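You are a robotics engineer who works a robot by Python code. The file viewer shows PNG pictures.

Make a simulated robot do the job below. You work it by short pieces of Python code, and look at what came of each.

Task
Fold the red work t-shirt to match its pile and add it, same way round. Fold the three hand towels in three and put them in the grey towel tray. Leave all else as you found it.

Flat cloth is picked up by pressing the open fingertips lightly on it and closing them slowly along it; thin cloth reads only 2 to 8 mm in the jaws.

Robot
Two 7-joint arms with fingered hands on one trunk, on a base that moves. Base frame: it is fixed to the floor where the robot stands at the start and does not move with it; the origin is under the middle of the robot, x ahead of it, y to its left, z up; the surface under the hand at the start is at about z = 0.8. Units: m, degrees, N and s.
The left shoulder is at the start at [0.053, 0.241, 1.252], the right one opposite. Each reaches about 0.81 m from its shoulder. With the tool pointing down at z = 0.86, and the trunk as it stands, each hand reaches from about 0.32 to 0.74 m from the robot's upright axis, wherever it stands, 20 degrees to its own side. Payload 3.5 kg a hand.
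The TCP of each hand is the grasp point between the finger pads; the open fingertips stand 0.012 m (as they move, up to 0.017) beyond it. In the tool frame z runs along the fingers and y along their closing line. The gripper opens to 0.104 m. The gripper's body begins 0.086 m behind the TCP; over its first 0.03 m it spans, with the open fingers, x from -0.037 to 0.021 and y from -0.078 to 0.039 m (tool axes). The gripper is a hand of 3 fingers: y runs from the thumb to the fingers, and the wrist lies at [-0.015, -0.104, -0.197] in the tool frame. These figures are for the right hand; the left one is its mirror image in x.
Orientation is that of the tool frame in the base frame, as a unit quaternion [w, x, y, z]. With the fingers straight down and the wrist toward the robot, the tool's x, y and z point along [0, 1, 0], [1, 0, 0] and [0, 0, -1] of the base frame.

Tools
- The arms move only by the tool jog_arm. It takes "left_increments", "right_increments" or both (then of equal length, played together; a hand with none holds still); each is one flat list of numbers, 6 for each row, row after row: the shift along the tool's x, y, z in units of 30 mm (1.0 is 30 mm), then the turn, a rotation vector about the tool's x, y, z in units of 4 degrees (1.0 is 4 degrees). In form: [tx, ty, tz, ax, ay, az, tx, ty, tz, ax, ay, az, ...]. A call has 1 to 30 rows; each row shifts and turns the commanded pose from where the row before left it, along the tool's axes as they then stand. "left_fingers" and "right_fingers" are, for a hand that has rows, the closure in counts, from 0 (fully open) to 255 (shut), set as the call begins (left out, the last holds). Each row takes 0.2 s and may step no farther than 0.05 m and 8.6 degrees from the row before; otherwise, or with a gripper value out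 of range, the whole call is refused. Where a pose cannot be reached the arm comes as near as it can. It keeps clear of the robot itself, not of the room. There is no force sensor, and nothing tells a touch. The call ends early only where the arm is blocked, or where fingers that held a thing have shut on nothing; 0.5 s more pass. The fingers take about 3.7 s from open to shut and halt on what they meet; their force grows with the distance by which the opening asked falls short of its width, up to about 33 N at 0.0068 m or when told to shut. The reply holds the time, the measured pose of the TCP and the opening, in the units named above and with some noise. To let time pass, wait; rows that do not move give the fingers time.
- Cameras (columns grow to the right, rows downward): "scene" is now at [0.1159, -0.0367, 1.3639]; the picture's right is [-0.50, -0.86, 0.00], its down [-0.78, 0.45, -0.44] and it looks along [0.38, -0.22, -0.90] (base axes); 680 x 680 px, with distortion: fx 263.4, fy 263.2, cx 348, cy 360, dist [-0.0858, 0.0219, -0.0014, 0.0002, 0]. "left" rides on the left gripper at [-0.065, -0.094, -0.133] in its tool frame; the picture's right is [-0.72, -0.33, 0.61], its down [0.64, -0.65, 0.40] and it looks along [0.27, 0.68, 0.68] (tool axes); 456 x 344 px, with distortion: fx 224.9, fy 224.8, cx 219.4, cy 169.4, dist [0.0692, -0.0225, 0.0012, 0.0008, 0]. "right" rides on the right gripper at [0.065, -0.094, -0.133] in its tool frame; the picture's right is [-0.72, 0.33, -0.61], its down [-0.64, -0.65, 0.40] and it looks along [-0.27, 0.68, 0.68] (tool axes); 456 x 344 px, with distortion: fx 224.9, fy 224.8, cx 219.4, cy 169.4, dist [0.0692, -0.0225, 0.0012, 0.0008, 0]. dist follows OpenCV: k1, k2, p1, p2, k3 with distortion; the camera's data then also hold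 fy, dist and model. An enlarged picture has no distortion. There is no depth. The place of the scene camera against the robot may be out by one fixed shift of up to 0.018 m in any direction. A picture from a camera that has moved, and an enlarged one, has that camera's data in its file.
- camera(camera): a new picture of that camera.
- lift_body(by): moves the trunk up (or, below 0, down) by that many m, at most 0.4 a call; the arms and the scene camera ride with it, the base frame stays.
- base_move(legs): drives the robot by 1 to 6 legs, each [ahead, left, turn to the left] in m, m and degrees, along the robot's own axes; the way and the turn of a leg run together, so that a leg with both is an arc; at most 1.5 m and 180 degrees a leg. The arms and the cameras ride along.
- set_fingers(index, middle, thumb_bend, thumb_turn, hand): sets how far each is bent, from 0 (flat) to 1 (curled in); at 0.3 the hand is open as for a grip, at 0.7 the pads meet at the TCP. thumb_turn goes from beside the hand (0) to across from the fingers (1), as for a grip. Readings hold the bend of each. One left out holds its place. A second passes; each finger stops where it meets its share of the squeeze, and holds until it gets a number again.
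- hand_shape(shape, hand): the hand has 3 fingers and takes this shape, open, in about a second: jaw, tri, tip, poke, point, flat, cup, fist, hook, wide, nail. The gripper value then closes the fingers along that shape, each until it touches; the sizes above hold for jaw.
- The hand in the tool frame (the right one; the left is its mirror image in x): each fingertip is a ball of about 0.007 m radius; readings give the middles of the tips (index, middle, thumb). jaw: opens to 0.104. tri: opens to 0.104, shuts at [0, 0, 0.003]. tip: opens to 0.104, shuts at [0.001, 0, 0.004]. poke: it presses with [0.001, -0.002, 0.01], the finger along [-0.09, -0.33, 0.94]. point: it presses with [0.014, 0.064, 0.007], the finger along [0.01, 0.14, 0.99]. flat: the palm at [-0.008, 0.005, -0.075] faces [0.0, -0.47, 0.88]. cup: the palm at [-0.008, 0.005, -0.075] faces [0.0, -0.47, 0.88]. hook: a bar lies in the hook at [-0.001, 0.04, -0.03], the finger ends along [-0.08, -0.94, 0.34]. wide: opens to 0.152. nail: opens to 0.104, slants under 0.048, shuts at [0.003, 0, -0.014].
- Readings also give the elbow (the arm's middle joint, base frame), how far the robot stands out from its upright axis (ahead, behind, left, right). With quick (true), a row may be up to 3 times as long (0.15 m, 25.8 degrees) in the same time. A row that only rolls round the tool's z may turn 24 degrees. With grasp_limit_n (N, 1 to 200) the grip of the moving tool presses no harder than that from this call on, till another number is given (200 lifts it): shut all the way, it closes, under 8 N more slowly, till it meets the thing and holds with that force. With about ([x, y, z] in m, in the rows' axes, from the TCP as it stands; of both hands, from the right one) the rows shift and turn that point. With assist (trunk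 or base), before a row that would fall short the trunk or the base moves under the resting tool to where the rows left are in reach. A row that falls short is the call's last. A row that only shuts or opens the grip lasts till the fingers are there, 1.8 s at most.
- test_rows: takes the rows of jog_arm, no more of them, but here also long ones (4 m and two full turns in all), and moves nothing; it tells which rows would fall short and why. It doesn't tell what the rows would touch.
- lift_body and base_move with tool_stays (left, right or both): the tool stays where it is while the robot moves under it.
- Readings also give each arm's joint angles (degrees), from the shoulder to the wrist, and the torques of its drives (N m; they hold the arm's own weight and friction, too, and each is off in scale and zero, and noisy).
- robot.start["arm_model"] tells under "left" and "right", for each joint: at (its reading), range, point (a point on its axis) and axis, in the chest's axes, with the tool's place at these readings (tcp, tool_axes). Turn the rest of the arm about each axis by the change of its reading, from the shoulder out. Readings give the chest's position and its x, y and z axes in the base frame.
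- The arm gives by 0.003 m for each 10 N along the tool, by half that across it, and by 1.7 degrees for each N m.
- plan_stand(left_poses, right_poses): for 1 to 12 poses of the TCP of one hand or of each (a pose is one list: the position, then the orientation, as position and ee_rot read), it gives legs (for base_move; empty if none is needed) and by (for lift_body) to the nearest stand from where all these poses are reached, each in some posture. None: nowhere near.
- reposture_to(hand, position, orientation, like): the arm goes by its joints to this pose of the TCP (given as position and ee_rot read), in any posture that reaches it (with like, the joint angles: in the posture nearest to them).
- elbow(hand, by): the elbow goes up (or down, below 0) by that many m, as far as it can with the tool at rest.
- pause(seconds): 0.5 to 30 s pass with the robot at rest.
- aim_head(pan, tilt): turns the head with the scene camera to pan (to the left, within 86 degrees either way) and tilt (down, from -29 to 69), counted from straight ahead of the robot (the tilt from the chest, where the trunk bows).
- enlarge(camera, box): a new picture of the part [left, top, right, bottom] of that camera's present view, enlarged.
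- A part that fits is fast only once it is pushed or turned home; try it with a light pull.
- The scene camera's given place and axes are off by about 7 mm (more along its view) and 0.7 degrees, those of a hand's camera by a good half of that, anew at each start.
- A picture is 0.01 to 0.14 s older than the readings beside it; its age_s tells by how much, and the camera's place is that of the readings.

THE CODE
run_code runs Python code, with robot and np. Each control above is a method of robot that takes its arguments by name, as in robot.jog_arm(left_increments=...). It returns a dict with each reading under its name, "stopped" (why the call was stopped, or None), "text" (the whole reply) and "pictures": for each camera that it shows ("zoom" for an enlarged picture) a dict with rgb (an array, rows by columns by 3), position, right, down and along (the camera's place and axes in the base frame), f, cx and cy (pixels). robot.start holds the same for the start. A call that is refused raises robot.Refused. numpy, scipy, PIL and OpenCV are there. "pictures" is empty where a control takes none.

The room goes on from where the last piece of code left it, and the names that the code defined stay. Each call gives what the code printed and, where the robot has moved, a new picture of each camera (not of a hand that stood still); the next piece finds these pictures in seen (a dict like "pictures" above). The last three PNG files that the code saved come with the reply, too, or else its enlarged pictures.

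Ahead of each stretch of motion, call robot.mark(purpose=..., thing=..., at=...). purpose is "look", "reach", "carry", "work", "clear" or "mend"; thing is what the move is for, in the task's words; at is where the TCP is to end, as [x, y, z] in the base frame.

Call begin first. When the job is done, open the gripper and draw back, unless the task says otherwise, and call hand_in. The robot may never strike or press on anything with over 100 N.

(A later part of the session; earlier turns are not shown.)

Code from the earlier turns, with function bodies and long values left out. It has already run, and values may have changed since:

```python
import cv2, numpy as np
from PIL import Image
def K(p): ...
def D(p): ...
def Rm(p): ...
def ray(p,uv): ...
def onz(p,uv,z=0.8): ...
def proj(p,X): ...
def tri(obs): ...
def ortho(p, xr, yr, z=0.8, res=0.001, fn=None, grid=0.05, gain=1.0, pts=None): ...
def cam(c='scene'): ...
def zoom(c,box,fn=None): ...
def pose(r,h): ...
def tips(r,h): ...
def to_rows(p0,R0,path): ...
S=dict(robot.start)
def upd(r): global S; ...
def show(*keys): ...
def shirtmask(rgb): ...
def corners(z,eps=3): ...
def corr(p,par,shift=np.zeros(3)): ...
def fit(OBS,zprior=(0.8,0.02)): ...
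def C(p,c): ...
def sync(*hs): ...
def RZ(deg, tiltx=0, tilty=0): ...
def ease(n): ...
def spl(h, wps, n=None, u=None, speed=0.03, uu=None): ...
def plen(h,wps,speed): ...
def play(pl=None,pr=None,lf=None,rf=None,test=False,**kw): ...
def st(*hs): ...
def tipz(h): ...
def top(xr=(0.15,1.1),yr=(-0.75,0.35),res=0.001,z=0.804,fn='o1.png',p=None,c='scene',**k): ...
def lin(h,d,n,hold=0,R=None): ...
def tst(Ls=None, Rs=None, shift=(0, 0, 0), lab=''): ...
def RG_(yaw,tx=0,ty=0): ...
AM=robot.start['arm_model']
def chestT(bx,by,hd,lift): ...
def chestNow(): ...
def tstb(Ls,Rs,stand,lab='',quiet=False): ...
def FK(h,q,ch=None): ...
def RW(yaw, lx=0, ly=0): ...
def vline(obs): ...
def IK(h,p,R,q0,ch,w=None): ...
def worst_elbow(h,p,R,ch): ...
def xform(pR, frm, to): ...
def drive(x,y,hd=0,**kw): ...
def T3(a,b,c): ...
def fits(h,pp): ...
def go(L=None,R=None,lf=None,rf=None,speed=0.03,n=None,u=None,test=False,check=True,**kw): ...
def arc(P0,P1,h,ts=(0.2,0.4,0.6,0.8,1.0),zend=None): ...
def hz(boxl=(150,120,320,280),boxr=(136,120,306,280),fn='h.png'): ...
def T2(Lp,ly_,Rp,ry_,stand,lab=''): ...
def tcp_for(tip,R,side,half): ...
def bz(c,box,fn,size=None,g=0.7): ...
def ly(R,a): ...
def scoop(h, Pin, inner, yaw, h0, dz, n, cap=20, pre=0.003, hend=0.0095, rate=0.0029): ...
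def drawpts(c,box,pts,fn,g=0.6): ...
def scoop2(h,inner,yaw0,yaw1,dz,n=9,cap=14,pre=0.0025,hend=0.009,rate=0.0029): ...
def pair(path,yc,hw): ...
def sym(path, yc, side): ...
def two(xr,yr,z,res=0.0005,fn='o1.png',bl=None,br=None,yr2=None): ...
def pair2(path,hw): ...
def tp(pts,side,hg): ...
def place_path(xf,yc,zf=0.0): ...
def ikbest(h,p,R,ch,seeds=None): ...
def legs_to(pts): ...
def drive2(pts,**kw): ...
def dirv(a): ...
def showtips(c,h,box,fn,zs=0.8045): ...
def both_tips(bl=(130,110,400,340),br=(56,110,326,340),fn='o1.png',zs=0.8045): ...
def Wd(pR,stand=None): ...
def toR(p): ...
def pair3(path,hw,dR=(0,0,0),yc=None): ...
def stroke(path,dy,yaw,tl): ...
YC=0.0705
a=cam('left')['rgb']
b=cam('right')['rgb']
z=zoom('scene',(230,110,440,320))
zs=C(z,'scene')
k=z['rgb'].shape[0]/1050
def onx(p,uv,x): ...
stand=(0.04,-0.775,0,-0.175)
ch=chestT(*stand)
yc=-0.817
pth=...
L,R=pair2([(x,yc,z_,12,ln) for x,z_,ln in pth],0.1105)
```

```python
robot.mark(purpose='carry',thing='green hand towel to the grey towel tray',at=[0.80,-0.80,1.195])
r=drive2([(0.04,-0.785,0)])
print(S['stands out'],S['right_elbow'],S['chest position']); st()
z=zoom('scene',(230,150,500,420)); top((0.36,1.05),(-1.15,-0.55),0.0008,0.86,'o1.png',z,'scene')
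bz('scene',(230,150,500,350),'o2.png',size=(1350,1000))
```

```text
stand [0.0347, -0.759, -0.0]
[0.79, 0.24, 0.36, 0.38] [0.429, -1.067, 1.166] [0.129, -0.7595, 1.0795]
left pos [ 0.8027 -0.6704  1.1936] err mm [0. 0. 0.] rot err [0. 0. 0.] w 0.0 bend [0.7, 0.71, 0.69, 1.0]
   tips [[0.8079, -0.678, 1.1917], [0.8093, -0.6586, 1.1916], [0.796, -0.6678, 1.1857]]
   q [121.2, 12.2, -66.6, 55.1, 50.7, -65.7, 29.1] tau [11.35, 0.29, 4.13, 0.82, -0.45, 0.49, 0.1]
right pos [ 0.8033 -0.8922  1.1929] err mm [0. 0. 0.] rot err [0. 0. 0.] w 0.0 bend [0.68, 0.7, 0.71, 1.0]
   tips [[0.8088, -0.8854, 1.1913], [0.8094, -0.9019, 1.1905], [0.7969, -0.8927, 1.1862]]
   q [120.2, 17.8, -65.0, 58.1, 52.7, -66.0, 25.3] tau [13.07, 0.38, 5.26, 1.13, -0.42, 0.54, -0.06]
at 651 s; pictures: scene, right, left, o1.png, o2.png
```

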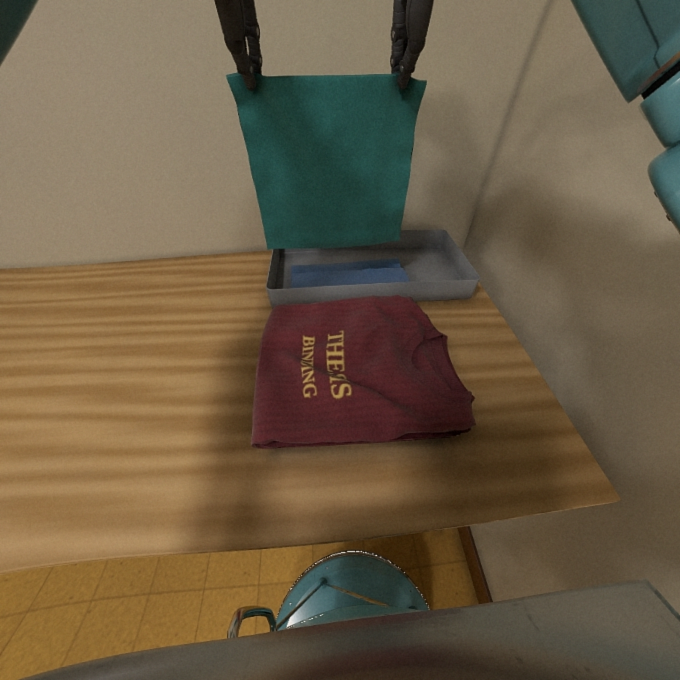

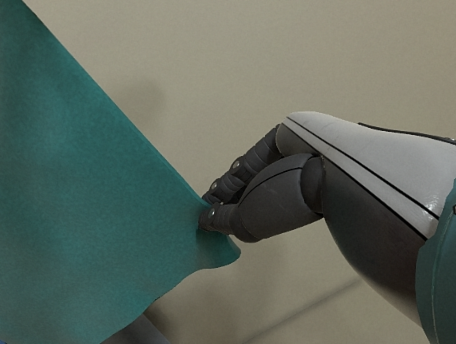

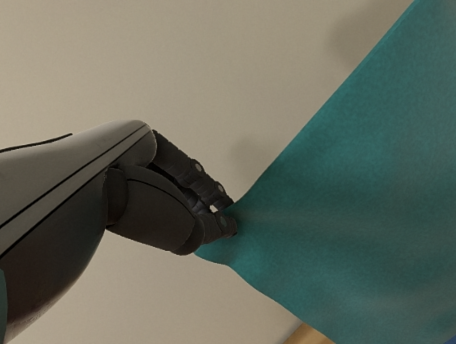

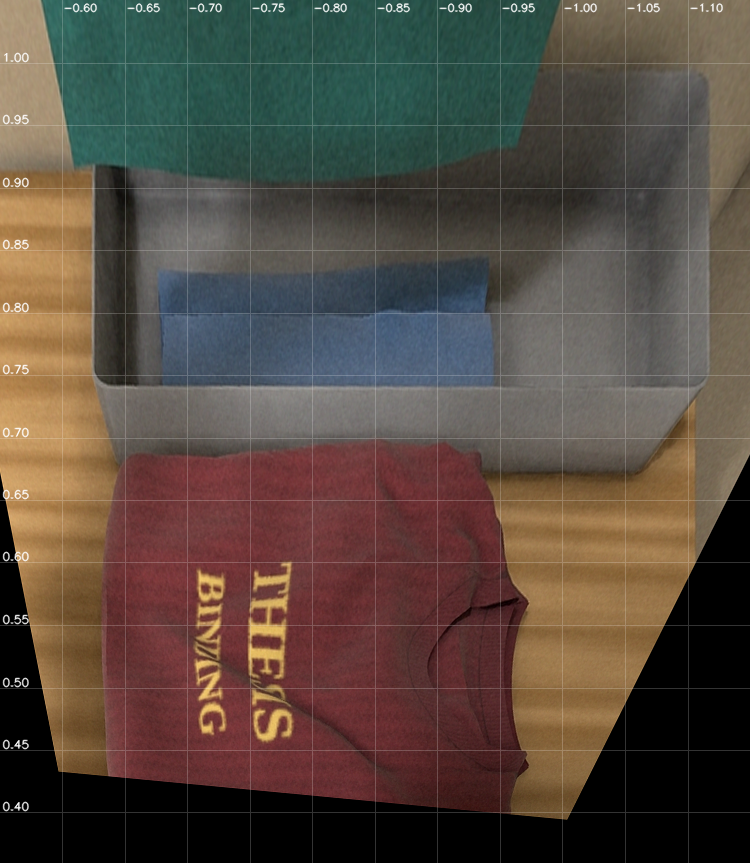

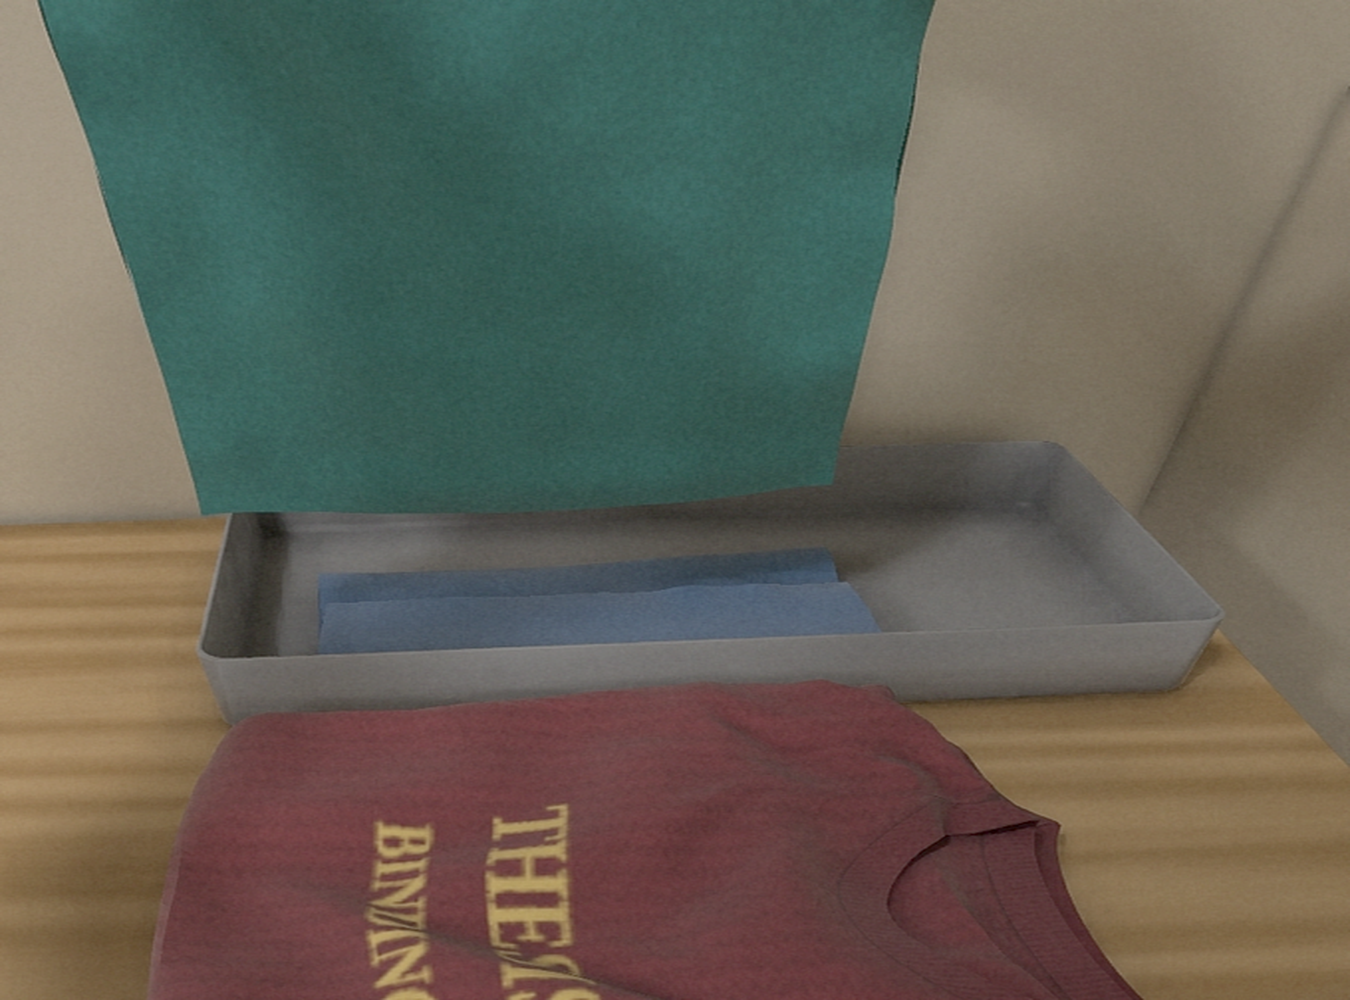

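```python
yc=-0.816
pth=[(0.787,1.16,-22),(0.768,1.128,-16),(0.761,1.103,-14),(0.785,1.088,-20),(0.82,1.062,-30),(0.865,1.015,-43),(0.905,0.968,-55)]
L,R=pair2([(x,yc,z_,12,ln) for x,z_,ln in pth],0.1105)
ch=chestNow(); print([round(worst_elbow('right',p_,R_,ch)[0],3) for p_,R_ in R])
robot.mark(purpose='work',thing='green hand towel, lay and fold it in the tray',at=[0.905,yc,0.968])
r=go(L=L[:5],R=R[:5],speed=0.014)
print(S['stands out'],S['right_elbow'])
bz('scene',(250,150,450,320),'o1.png',size=(1200,1020))
a=cam('left')['rgb']; b=cam('right')['rgb']
Image.fromarray(np.clip((np.hstack([a,b])/255.)**0.7*255,0,255).astype(np.uint8)).resize((1824,688),Image.LANCZOS).save('o2.png')
```

```text
[np.float64(-1.11), np.float64(-1.119), np.float64(-1.127), np.float64(-1.13), np.float64(-1.133), np.float64(-1.122), np.float64(-1.084)]
TEST: every row is in reach
["left joints allow a turn about the tool's z of: [60.0, -60.0]", "right joints allow a turn about the tool's z of: [90.0, -60.0]"]
[0.81, 0.24, 0.36, 0.44] [0.426, -1.122, 1.081]
at 656 s; pictures: scene, right, left, o1.png, o2.png
```

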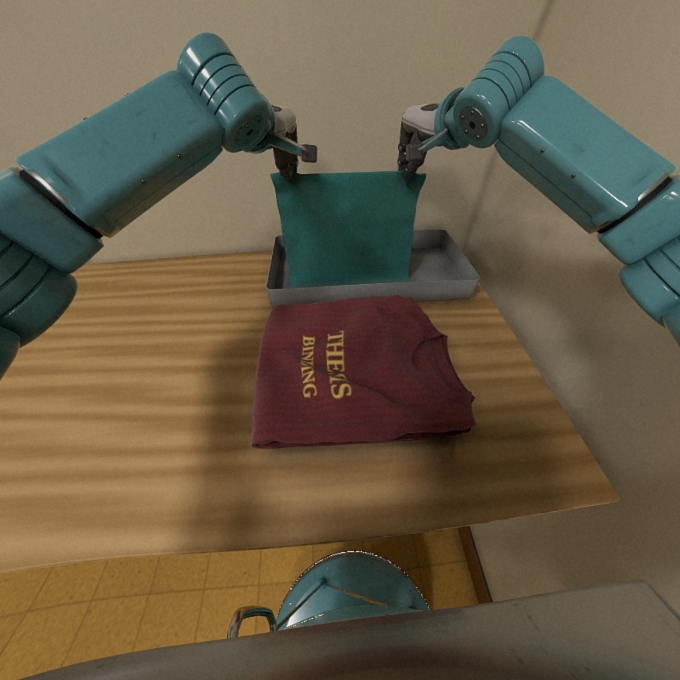

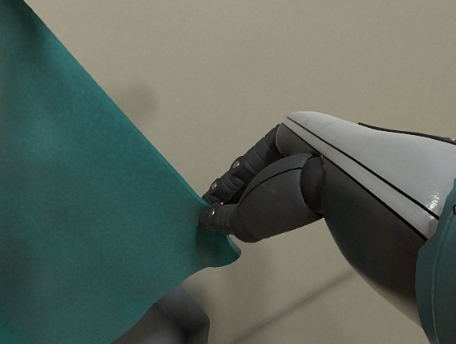

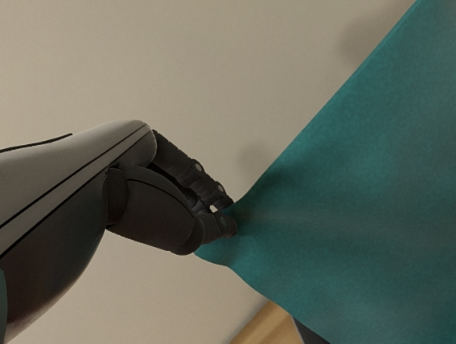

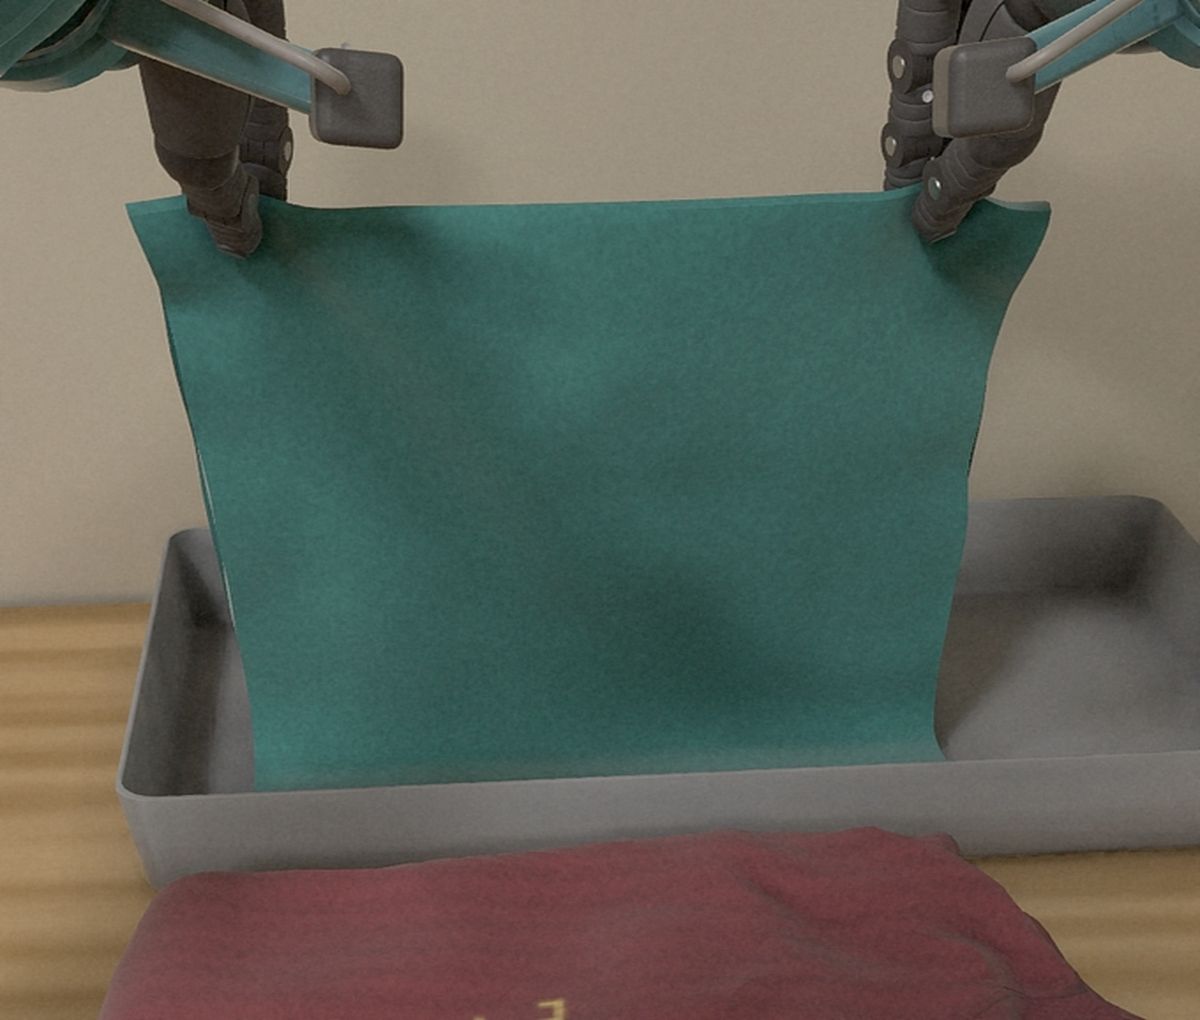

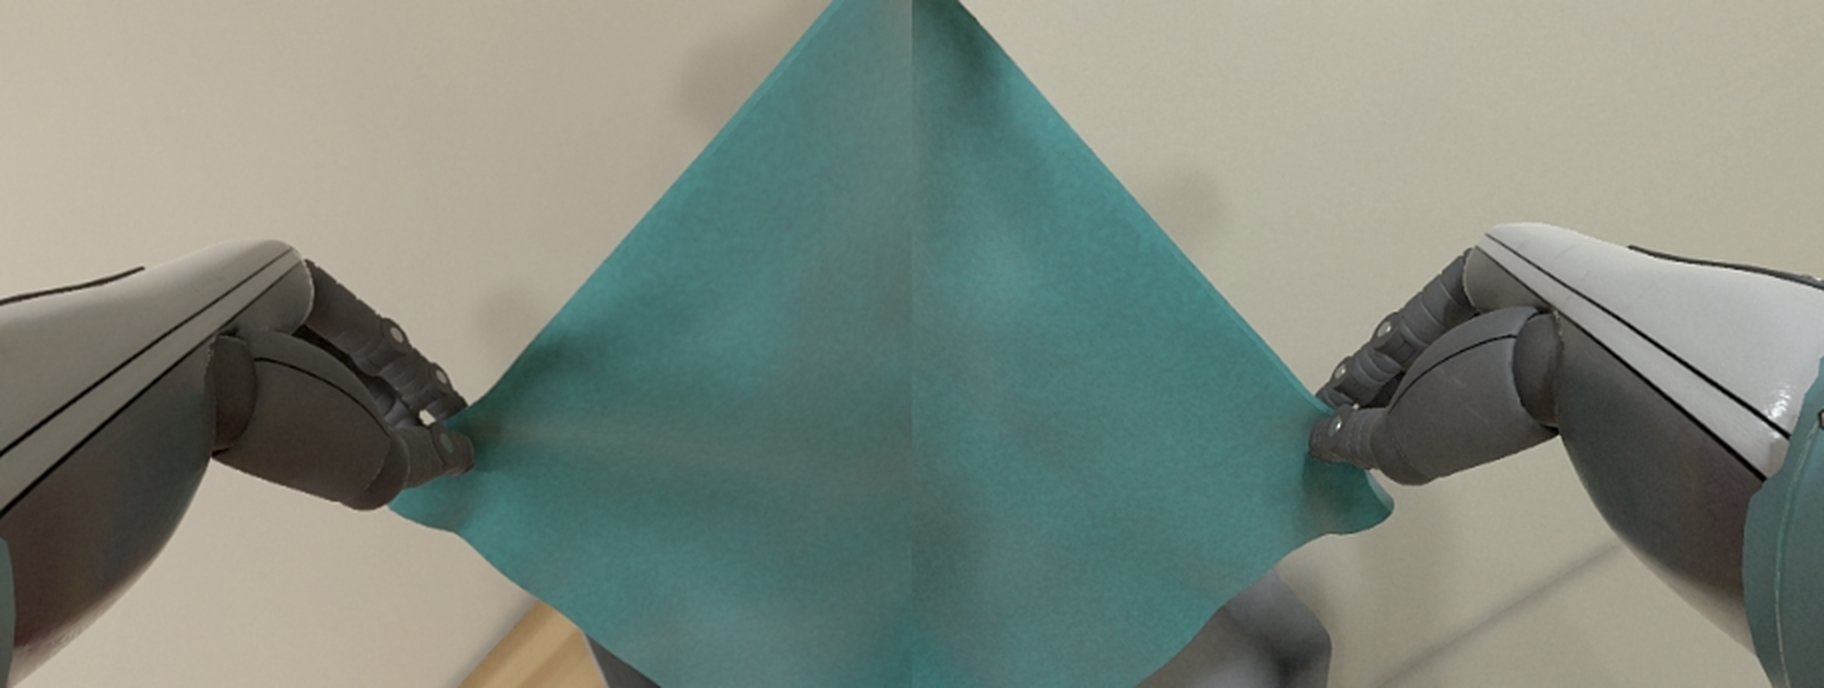

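```python
r=go(L=L[5:],R=R[5:],speed=0.016)
print(S['stands out'],S['right_elbow'])
bz('scene',(260,190,440,320),'o1.png',size=(1260,910))
a=cam('left')['rgb']; b=cam('right')['rgb']
Image.fromarray(np.clip((np.hstack([a,b])/255.)**0.7*255,0,255).astype(np.uint8)).resize((1824,688),Image.LANCZOS).save('o2.png')
z=zoom('scene',(260,190,440,320)); top((0.72,1.02),(-1.05,-0.6),0.0005,0.826,'o3.png',z,'scene')
```

```text
TEST: every row is in reach
["left joints allow a turn about the tool's z of: [50.0, -30.0]", "right joints allow a turn about the tool's z of: [70.0, -60.0]"]
[0.88, 0.24, 0.31, 0.38] [0.426, -1.065, 0.973]
at 659 s; pictures: scene, right, left, o1.png, o2.png, o3.png
```

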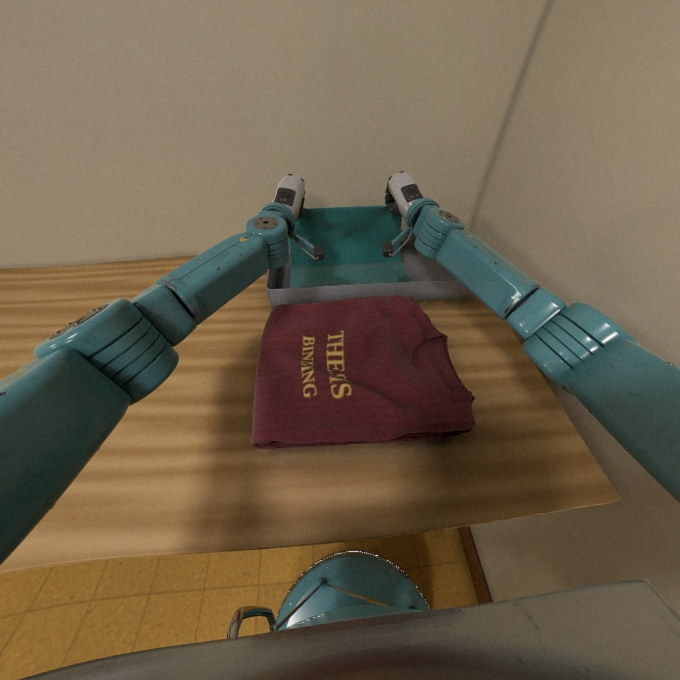

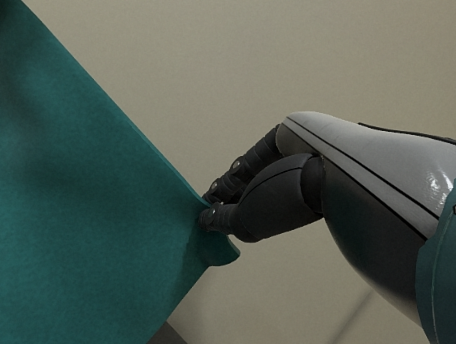

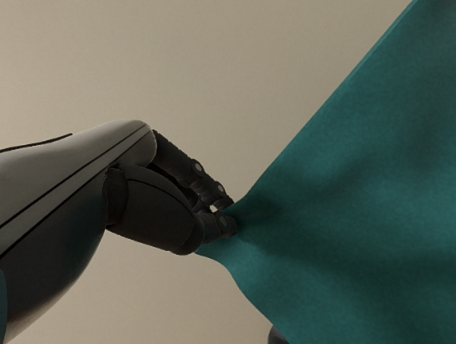

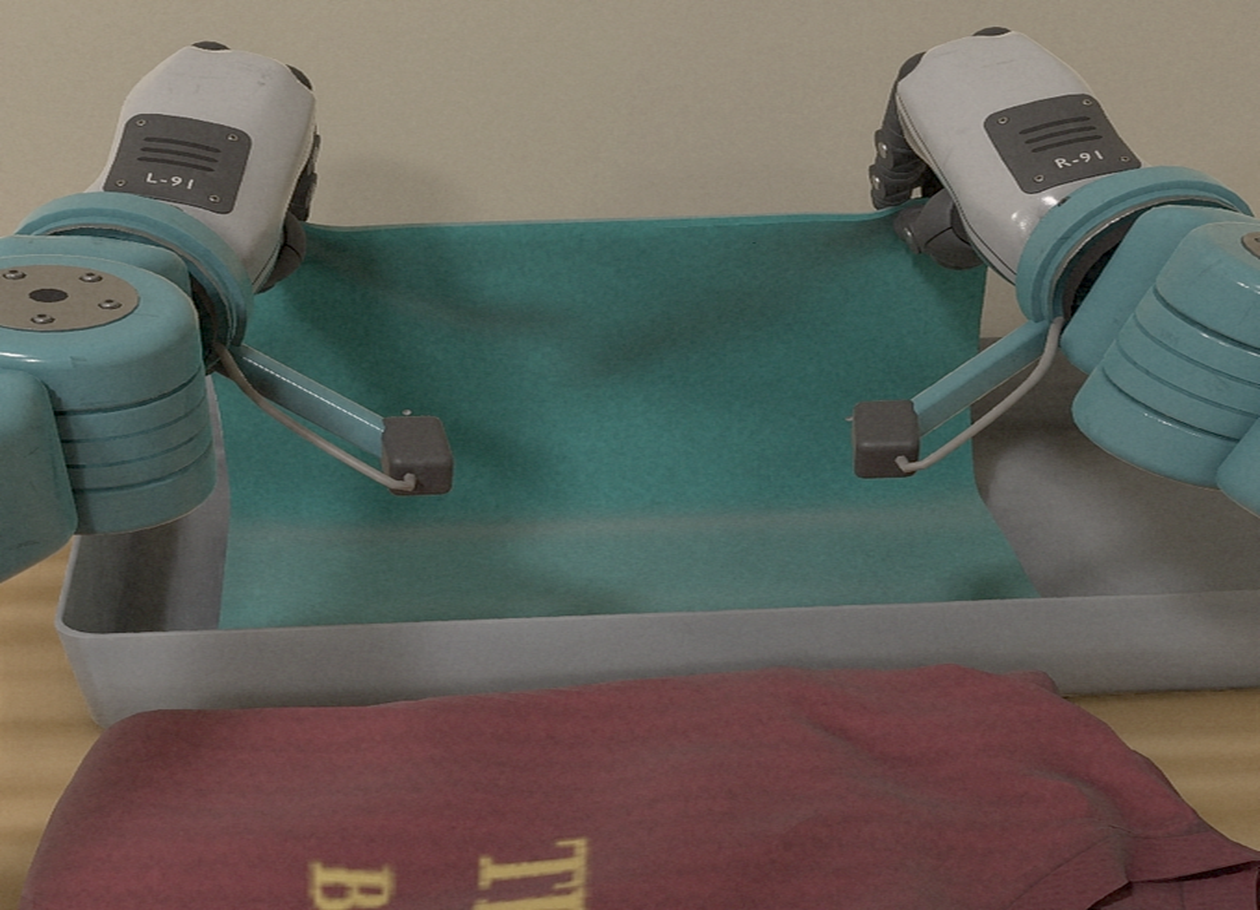

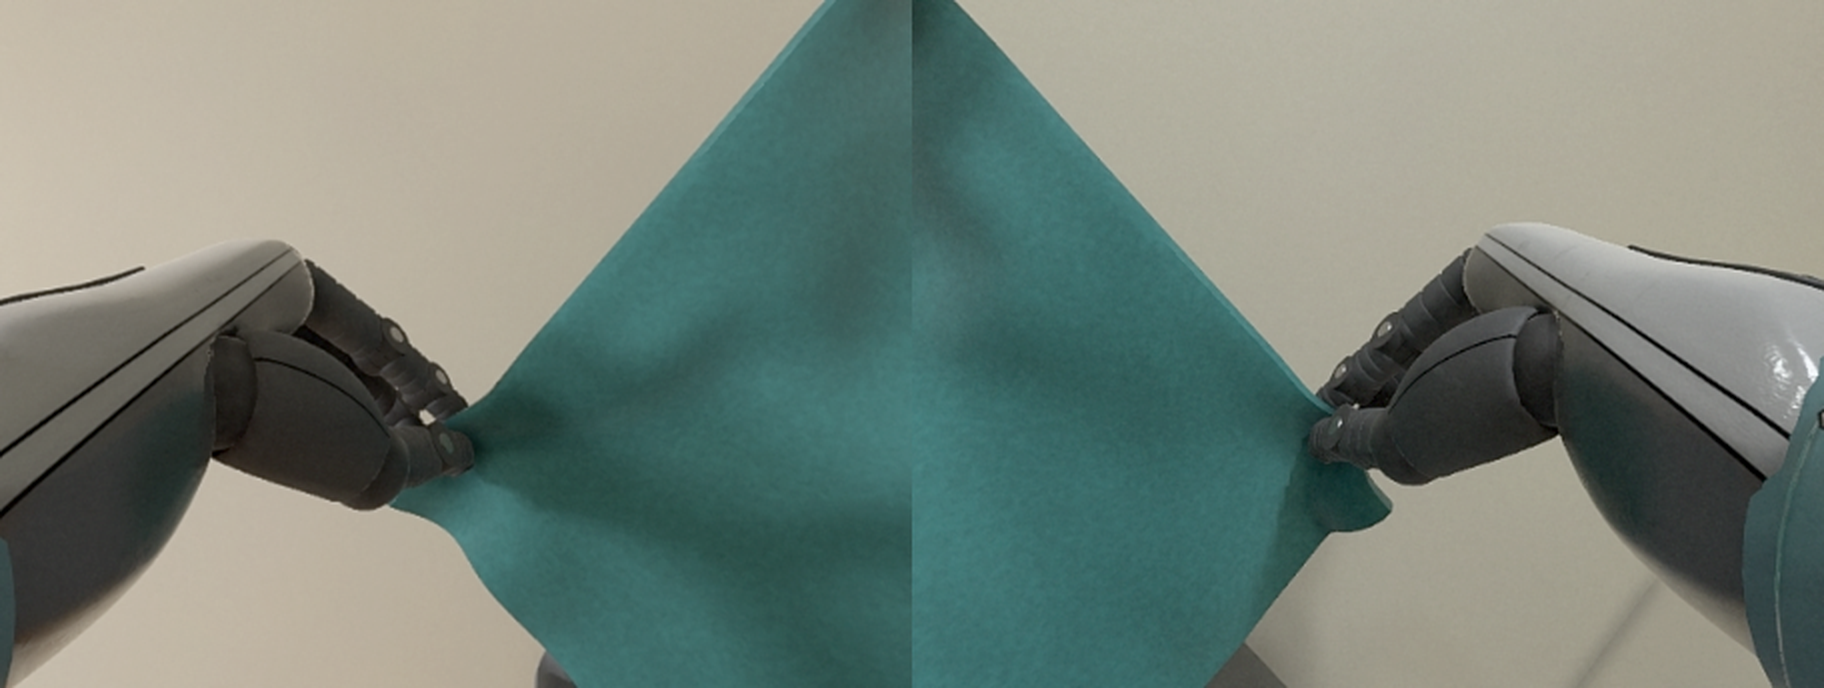

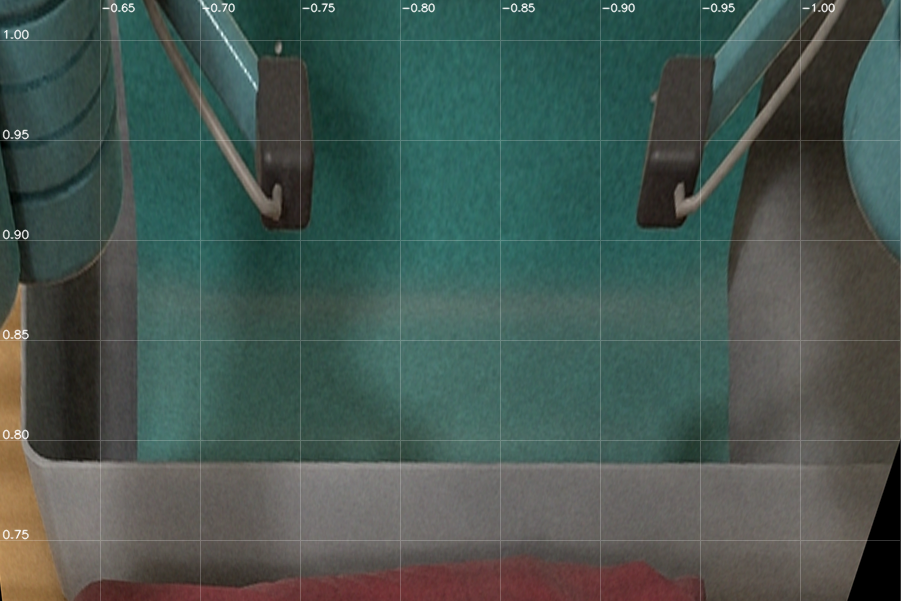

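```python
pth=[(0.899,0.946,-50),(0.868,0.922,-37),(0.83,0.892,-19),(0.80,0.870,-7)]
L,R=pair2([(x,yc,z_,12,ln) for x,z_,ln in pth],0.1105)
ch=chestNow(); print([round(worst_elbow('right',p_,R_,ch)[0],3) for p_,R_ in R])
robot.mark(purpose='work',thing='green hand towel, last fold in the tray',at=[0.80,yc,0.87])
r=go(L=L,R=R,speed=0.016)
print(S['stands out'],S['right_elbow'])
two((0.72,1.02),(-1.05,-0.62),0.832,res=0.0006,fn='o1.png')
a=cam('left')['rgb']; b=cam('right')['rgb']
Image.fromarray(np.clip((np.hstack([a,b])/255.)**0.7*255,0,255).astype(np.uint8)).resize((1824,688),Image.LANCZOS).save('o2.png')
bz('scene',(260,210,440,320),'o3.png',size=(1440,880))
```

```text
[np.float64(-1.087), np.float64(-1.108), np.float64(-1.11), np.float64(-1.106)]
TEST: every row is in reach
["left joints allow a turn about the tool's z of: [40.0, -50.0]", "right joints allow a turn about the tool's z of: [70.0, -40.0]"]
[0.8, 0.24, 0.33, 0.41] [0.431, -1.101, 1.032]
at 663 s; pictures: scene, right, left, o1.png, o2.png, o3.png
```

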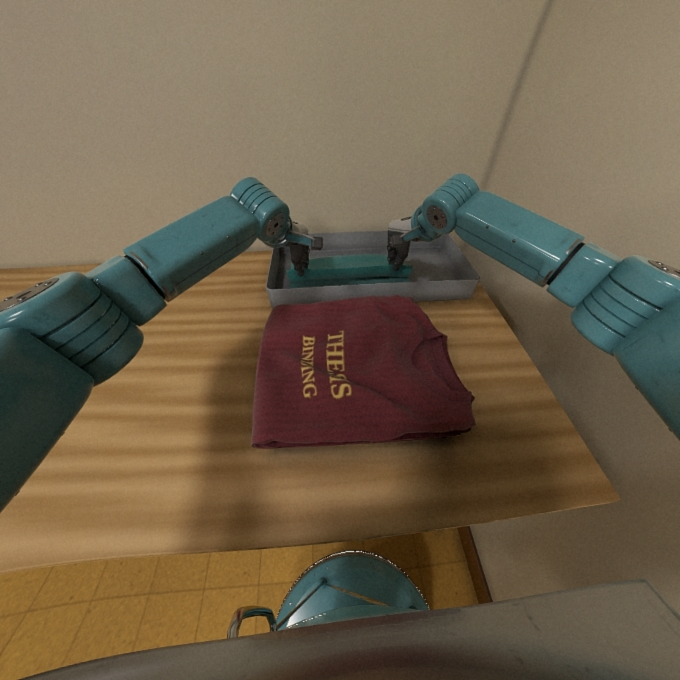

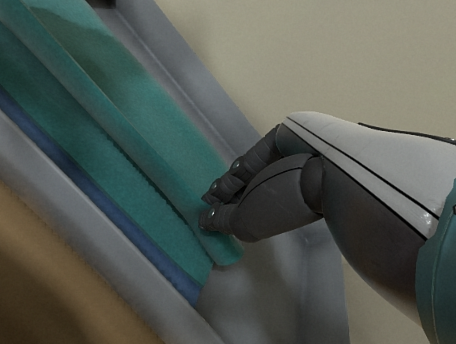

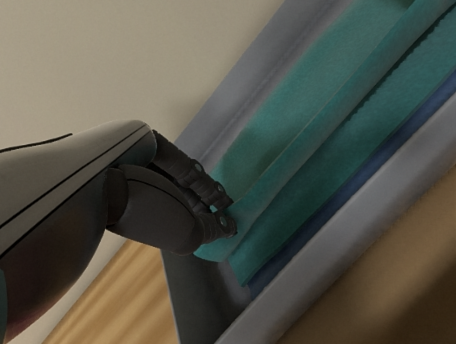

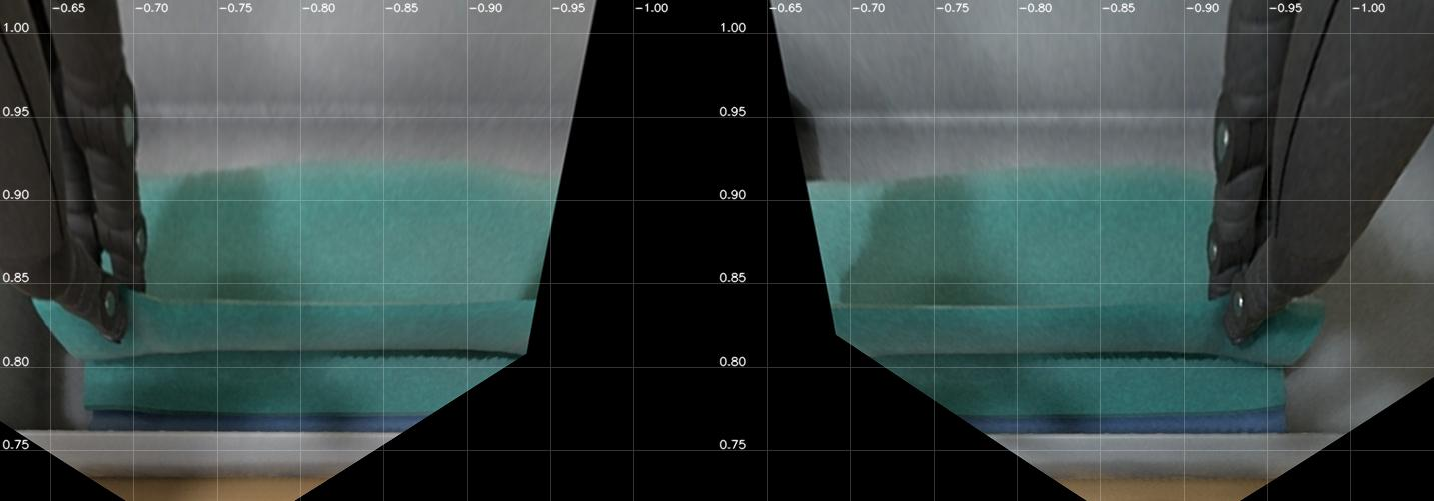

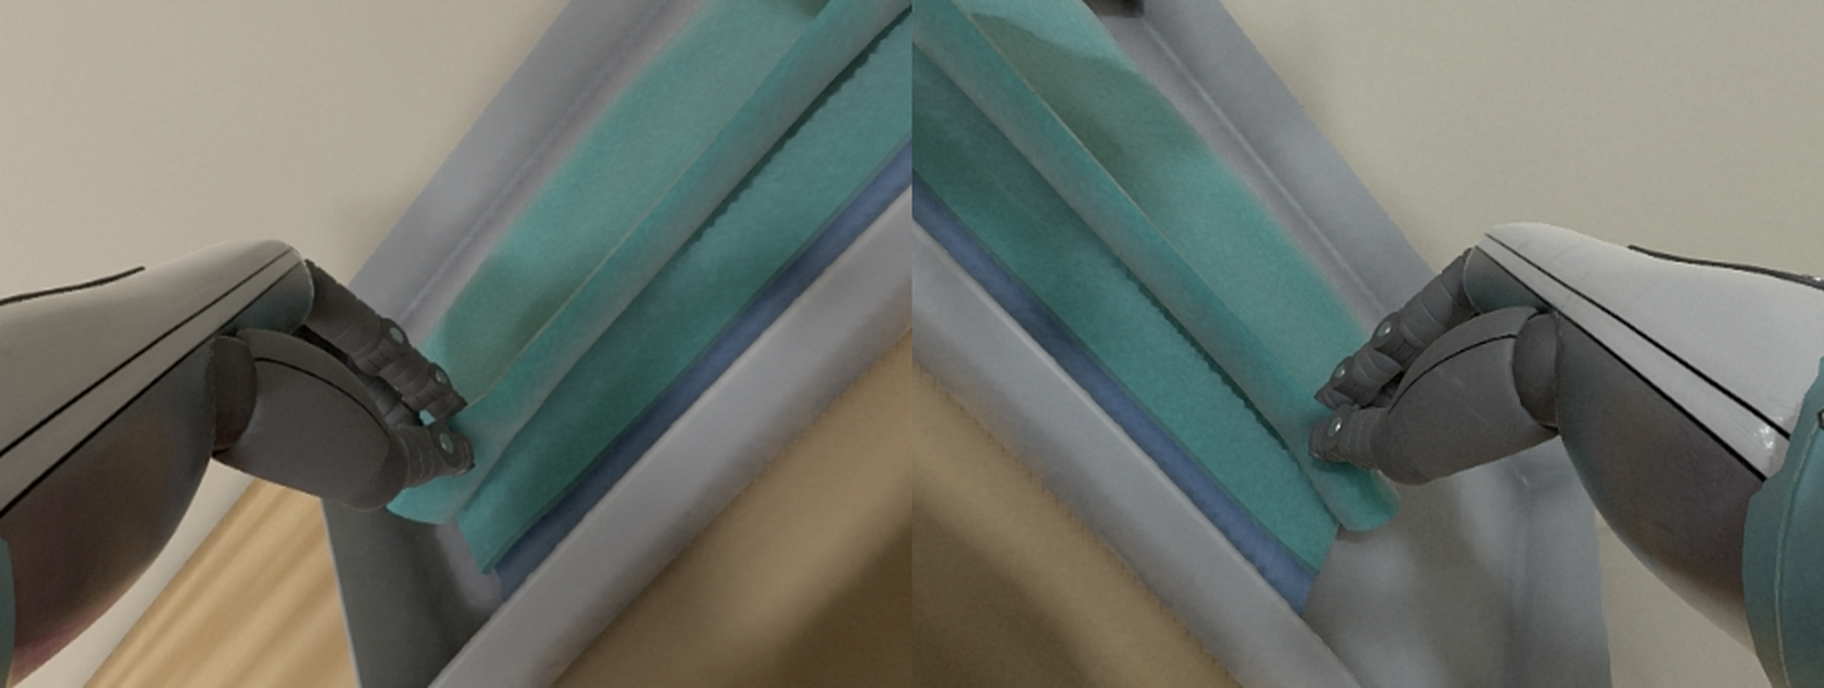

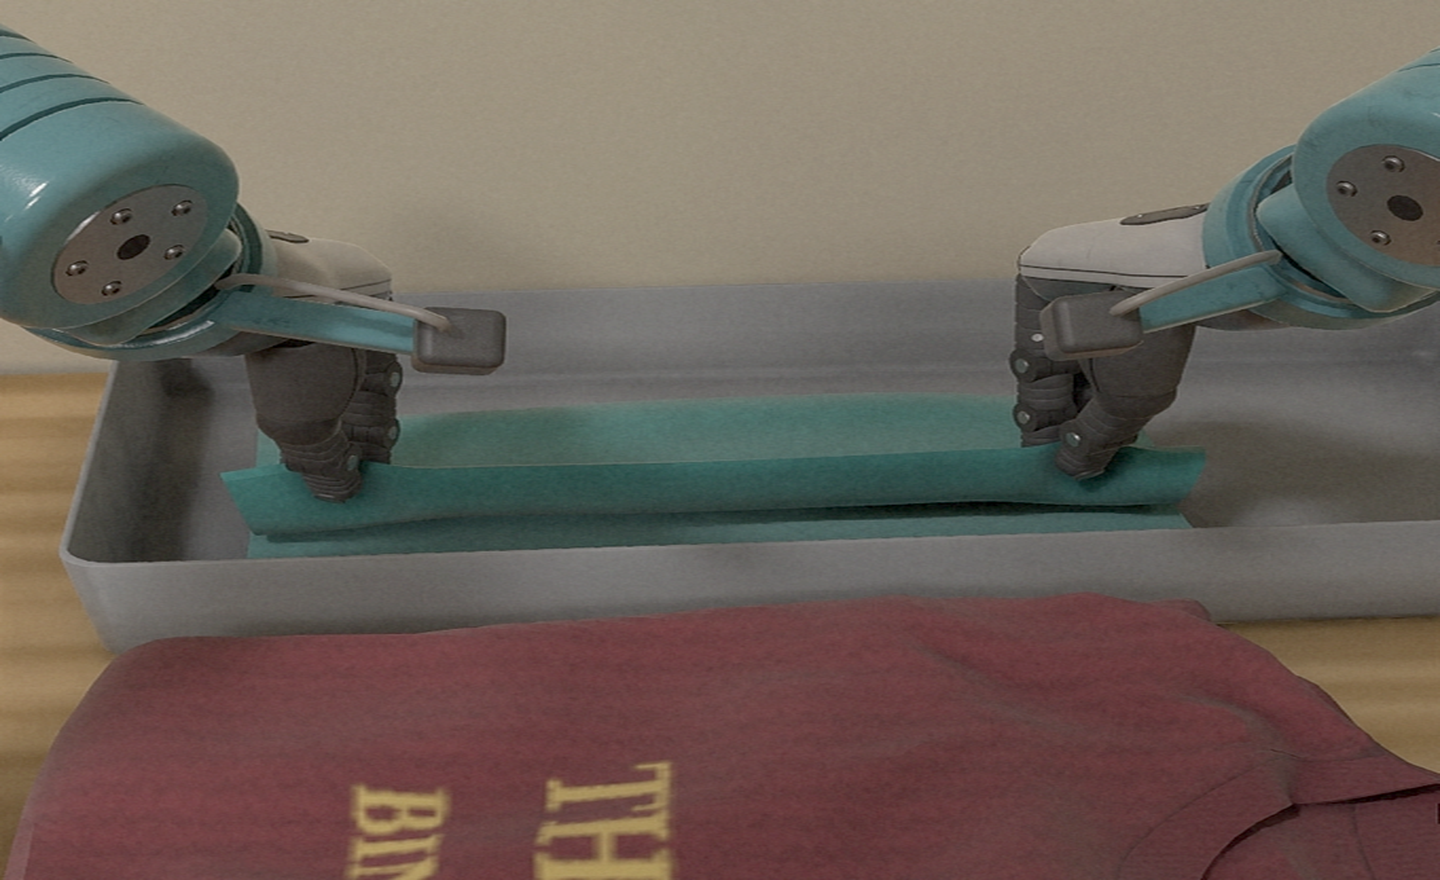

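```python
robot.mark(purpose='clear',thing='green hand towel in the tray',at=[0.79,yc,0.96])
L,R=pair2([(0.792,yc,0.872,12,-6)],0.1105)
r=go(L=L,R=R,lf=170,rf=170,n=6,check=False)
L,R=pair2([(0.788,yc,0.90,12,-6),(0.795,yc+0.005,0.965,12,-13)],0.1105)
print([round(worst_elbow('right',p_,R_,chestNow())[0],3) for p_,R_ in R])
r=go(L=L,R=R,n=6,lf=140,rf=140)
print(S['stands out'])
two((0.72,1.02),(-1.05,-0.62),0.834,res=0.0006,fn='o1.png')
a=cam('left')['rgb']; b=cam('right')['rgb']
Image.fromarray(np.clip((np.hstack([a,b])/255.)**0.7*255,0,255).astype(np.uint8)).resize((1824,688),Image.LANCZOS).save('o2.png')
bz('scene',(260,210,440,320),'o3.png',size=(1440,880))
```

```text
["left joints allow a turn about the tool's z of: [40.0, -50.0]", "right joints allow a turn about the tool's z of: [70.0, -40.0]"]
[np.float64(-1.115), np.float64(-1.122)]
TEST: every row is in reach
["left joints allow a turn about the tool's z of: [50.0, -60.0]", "right joints allow a turn about the tool's z of: [80.0, -50.0]"]
[0.81, 0.24, 0.36, 0.43]
at 666 s; pictures: scene, right, left, o1.png, o2.png, o3.png
```

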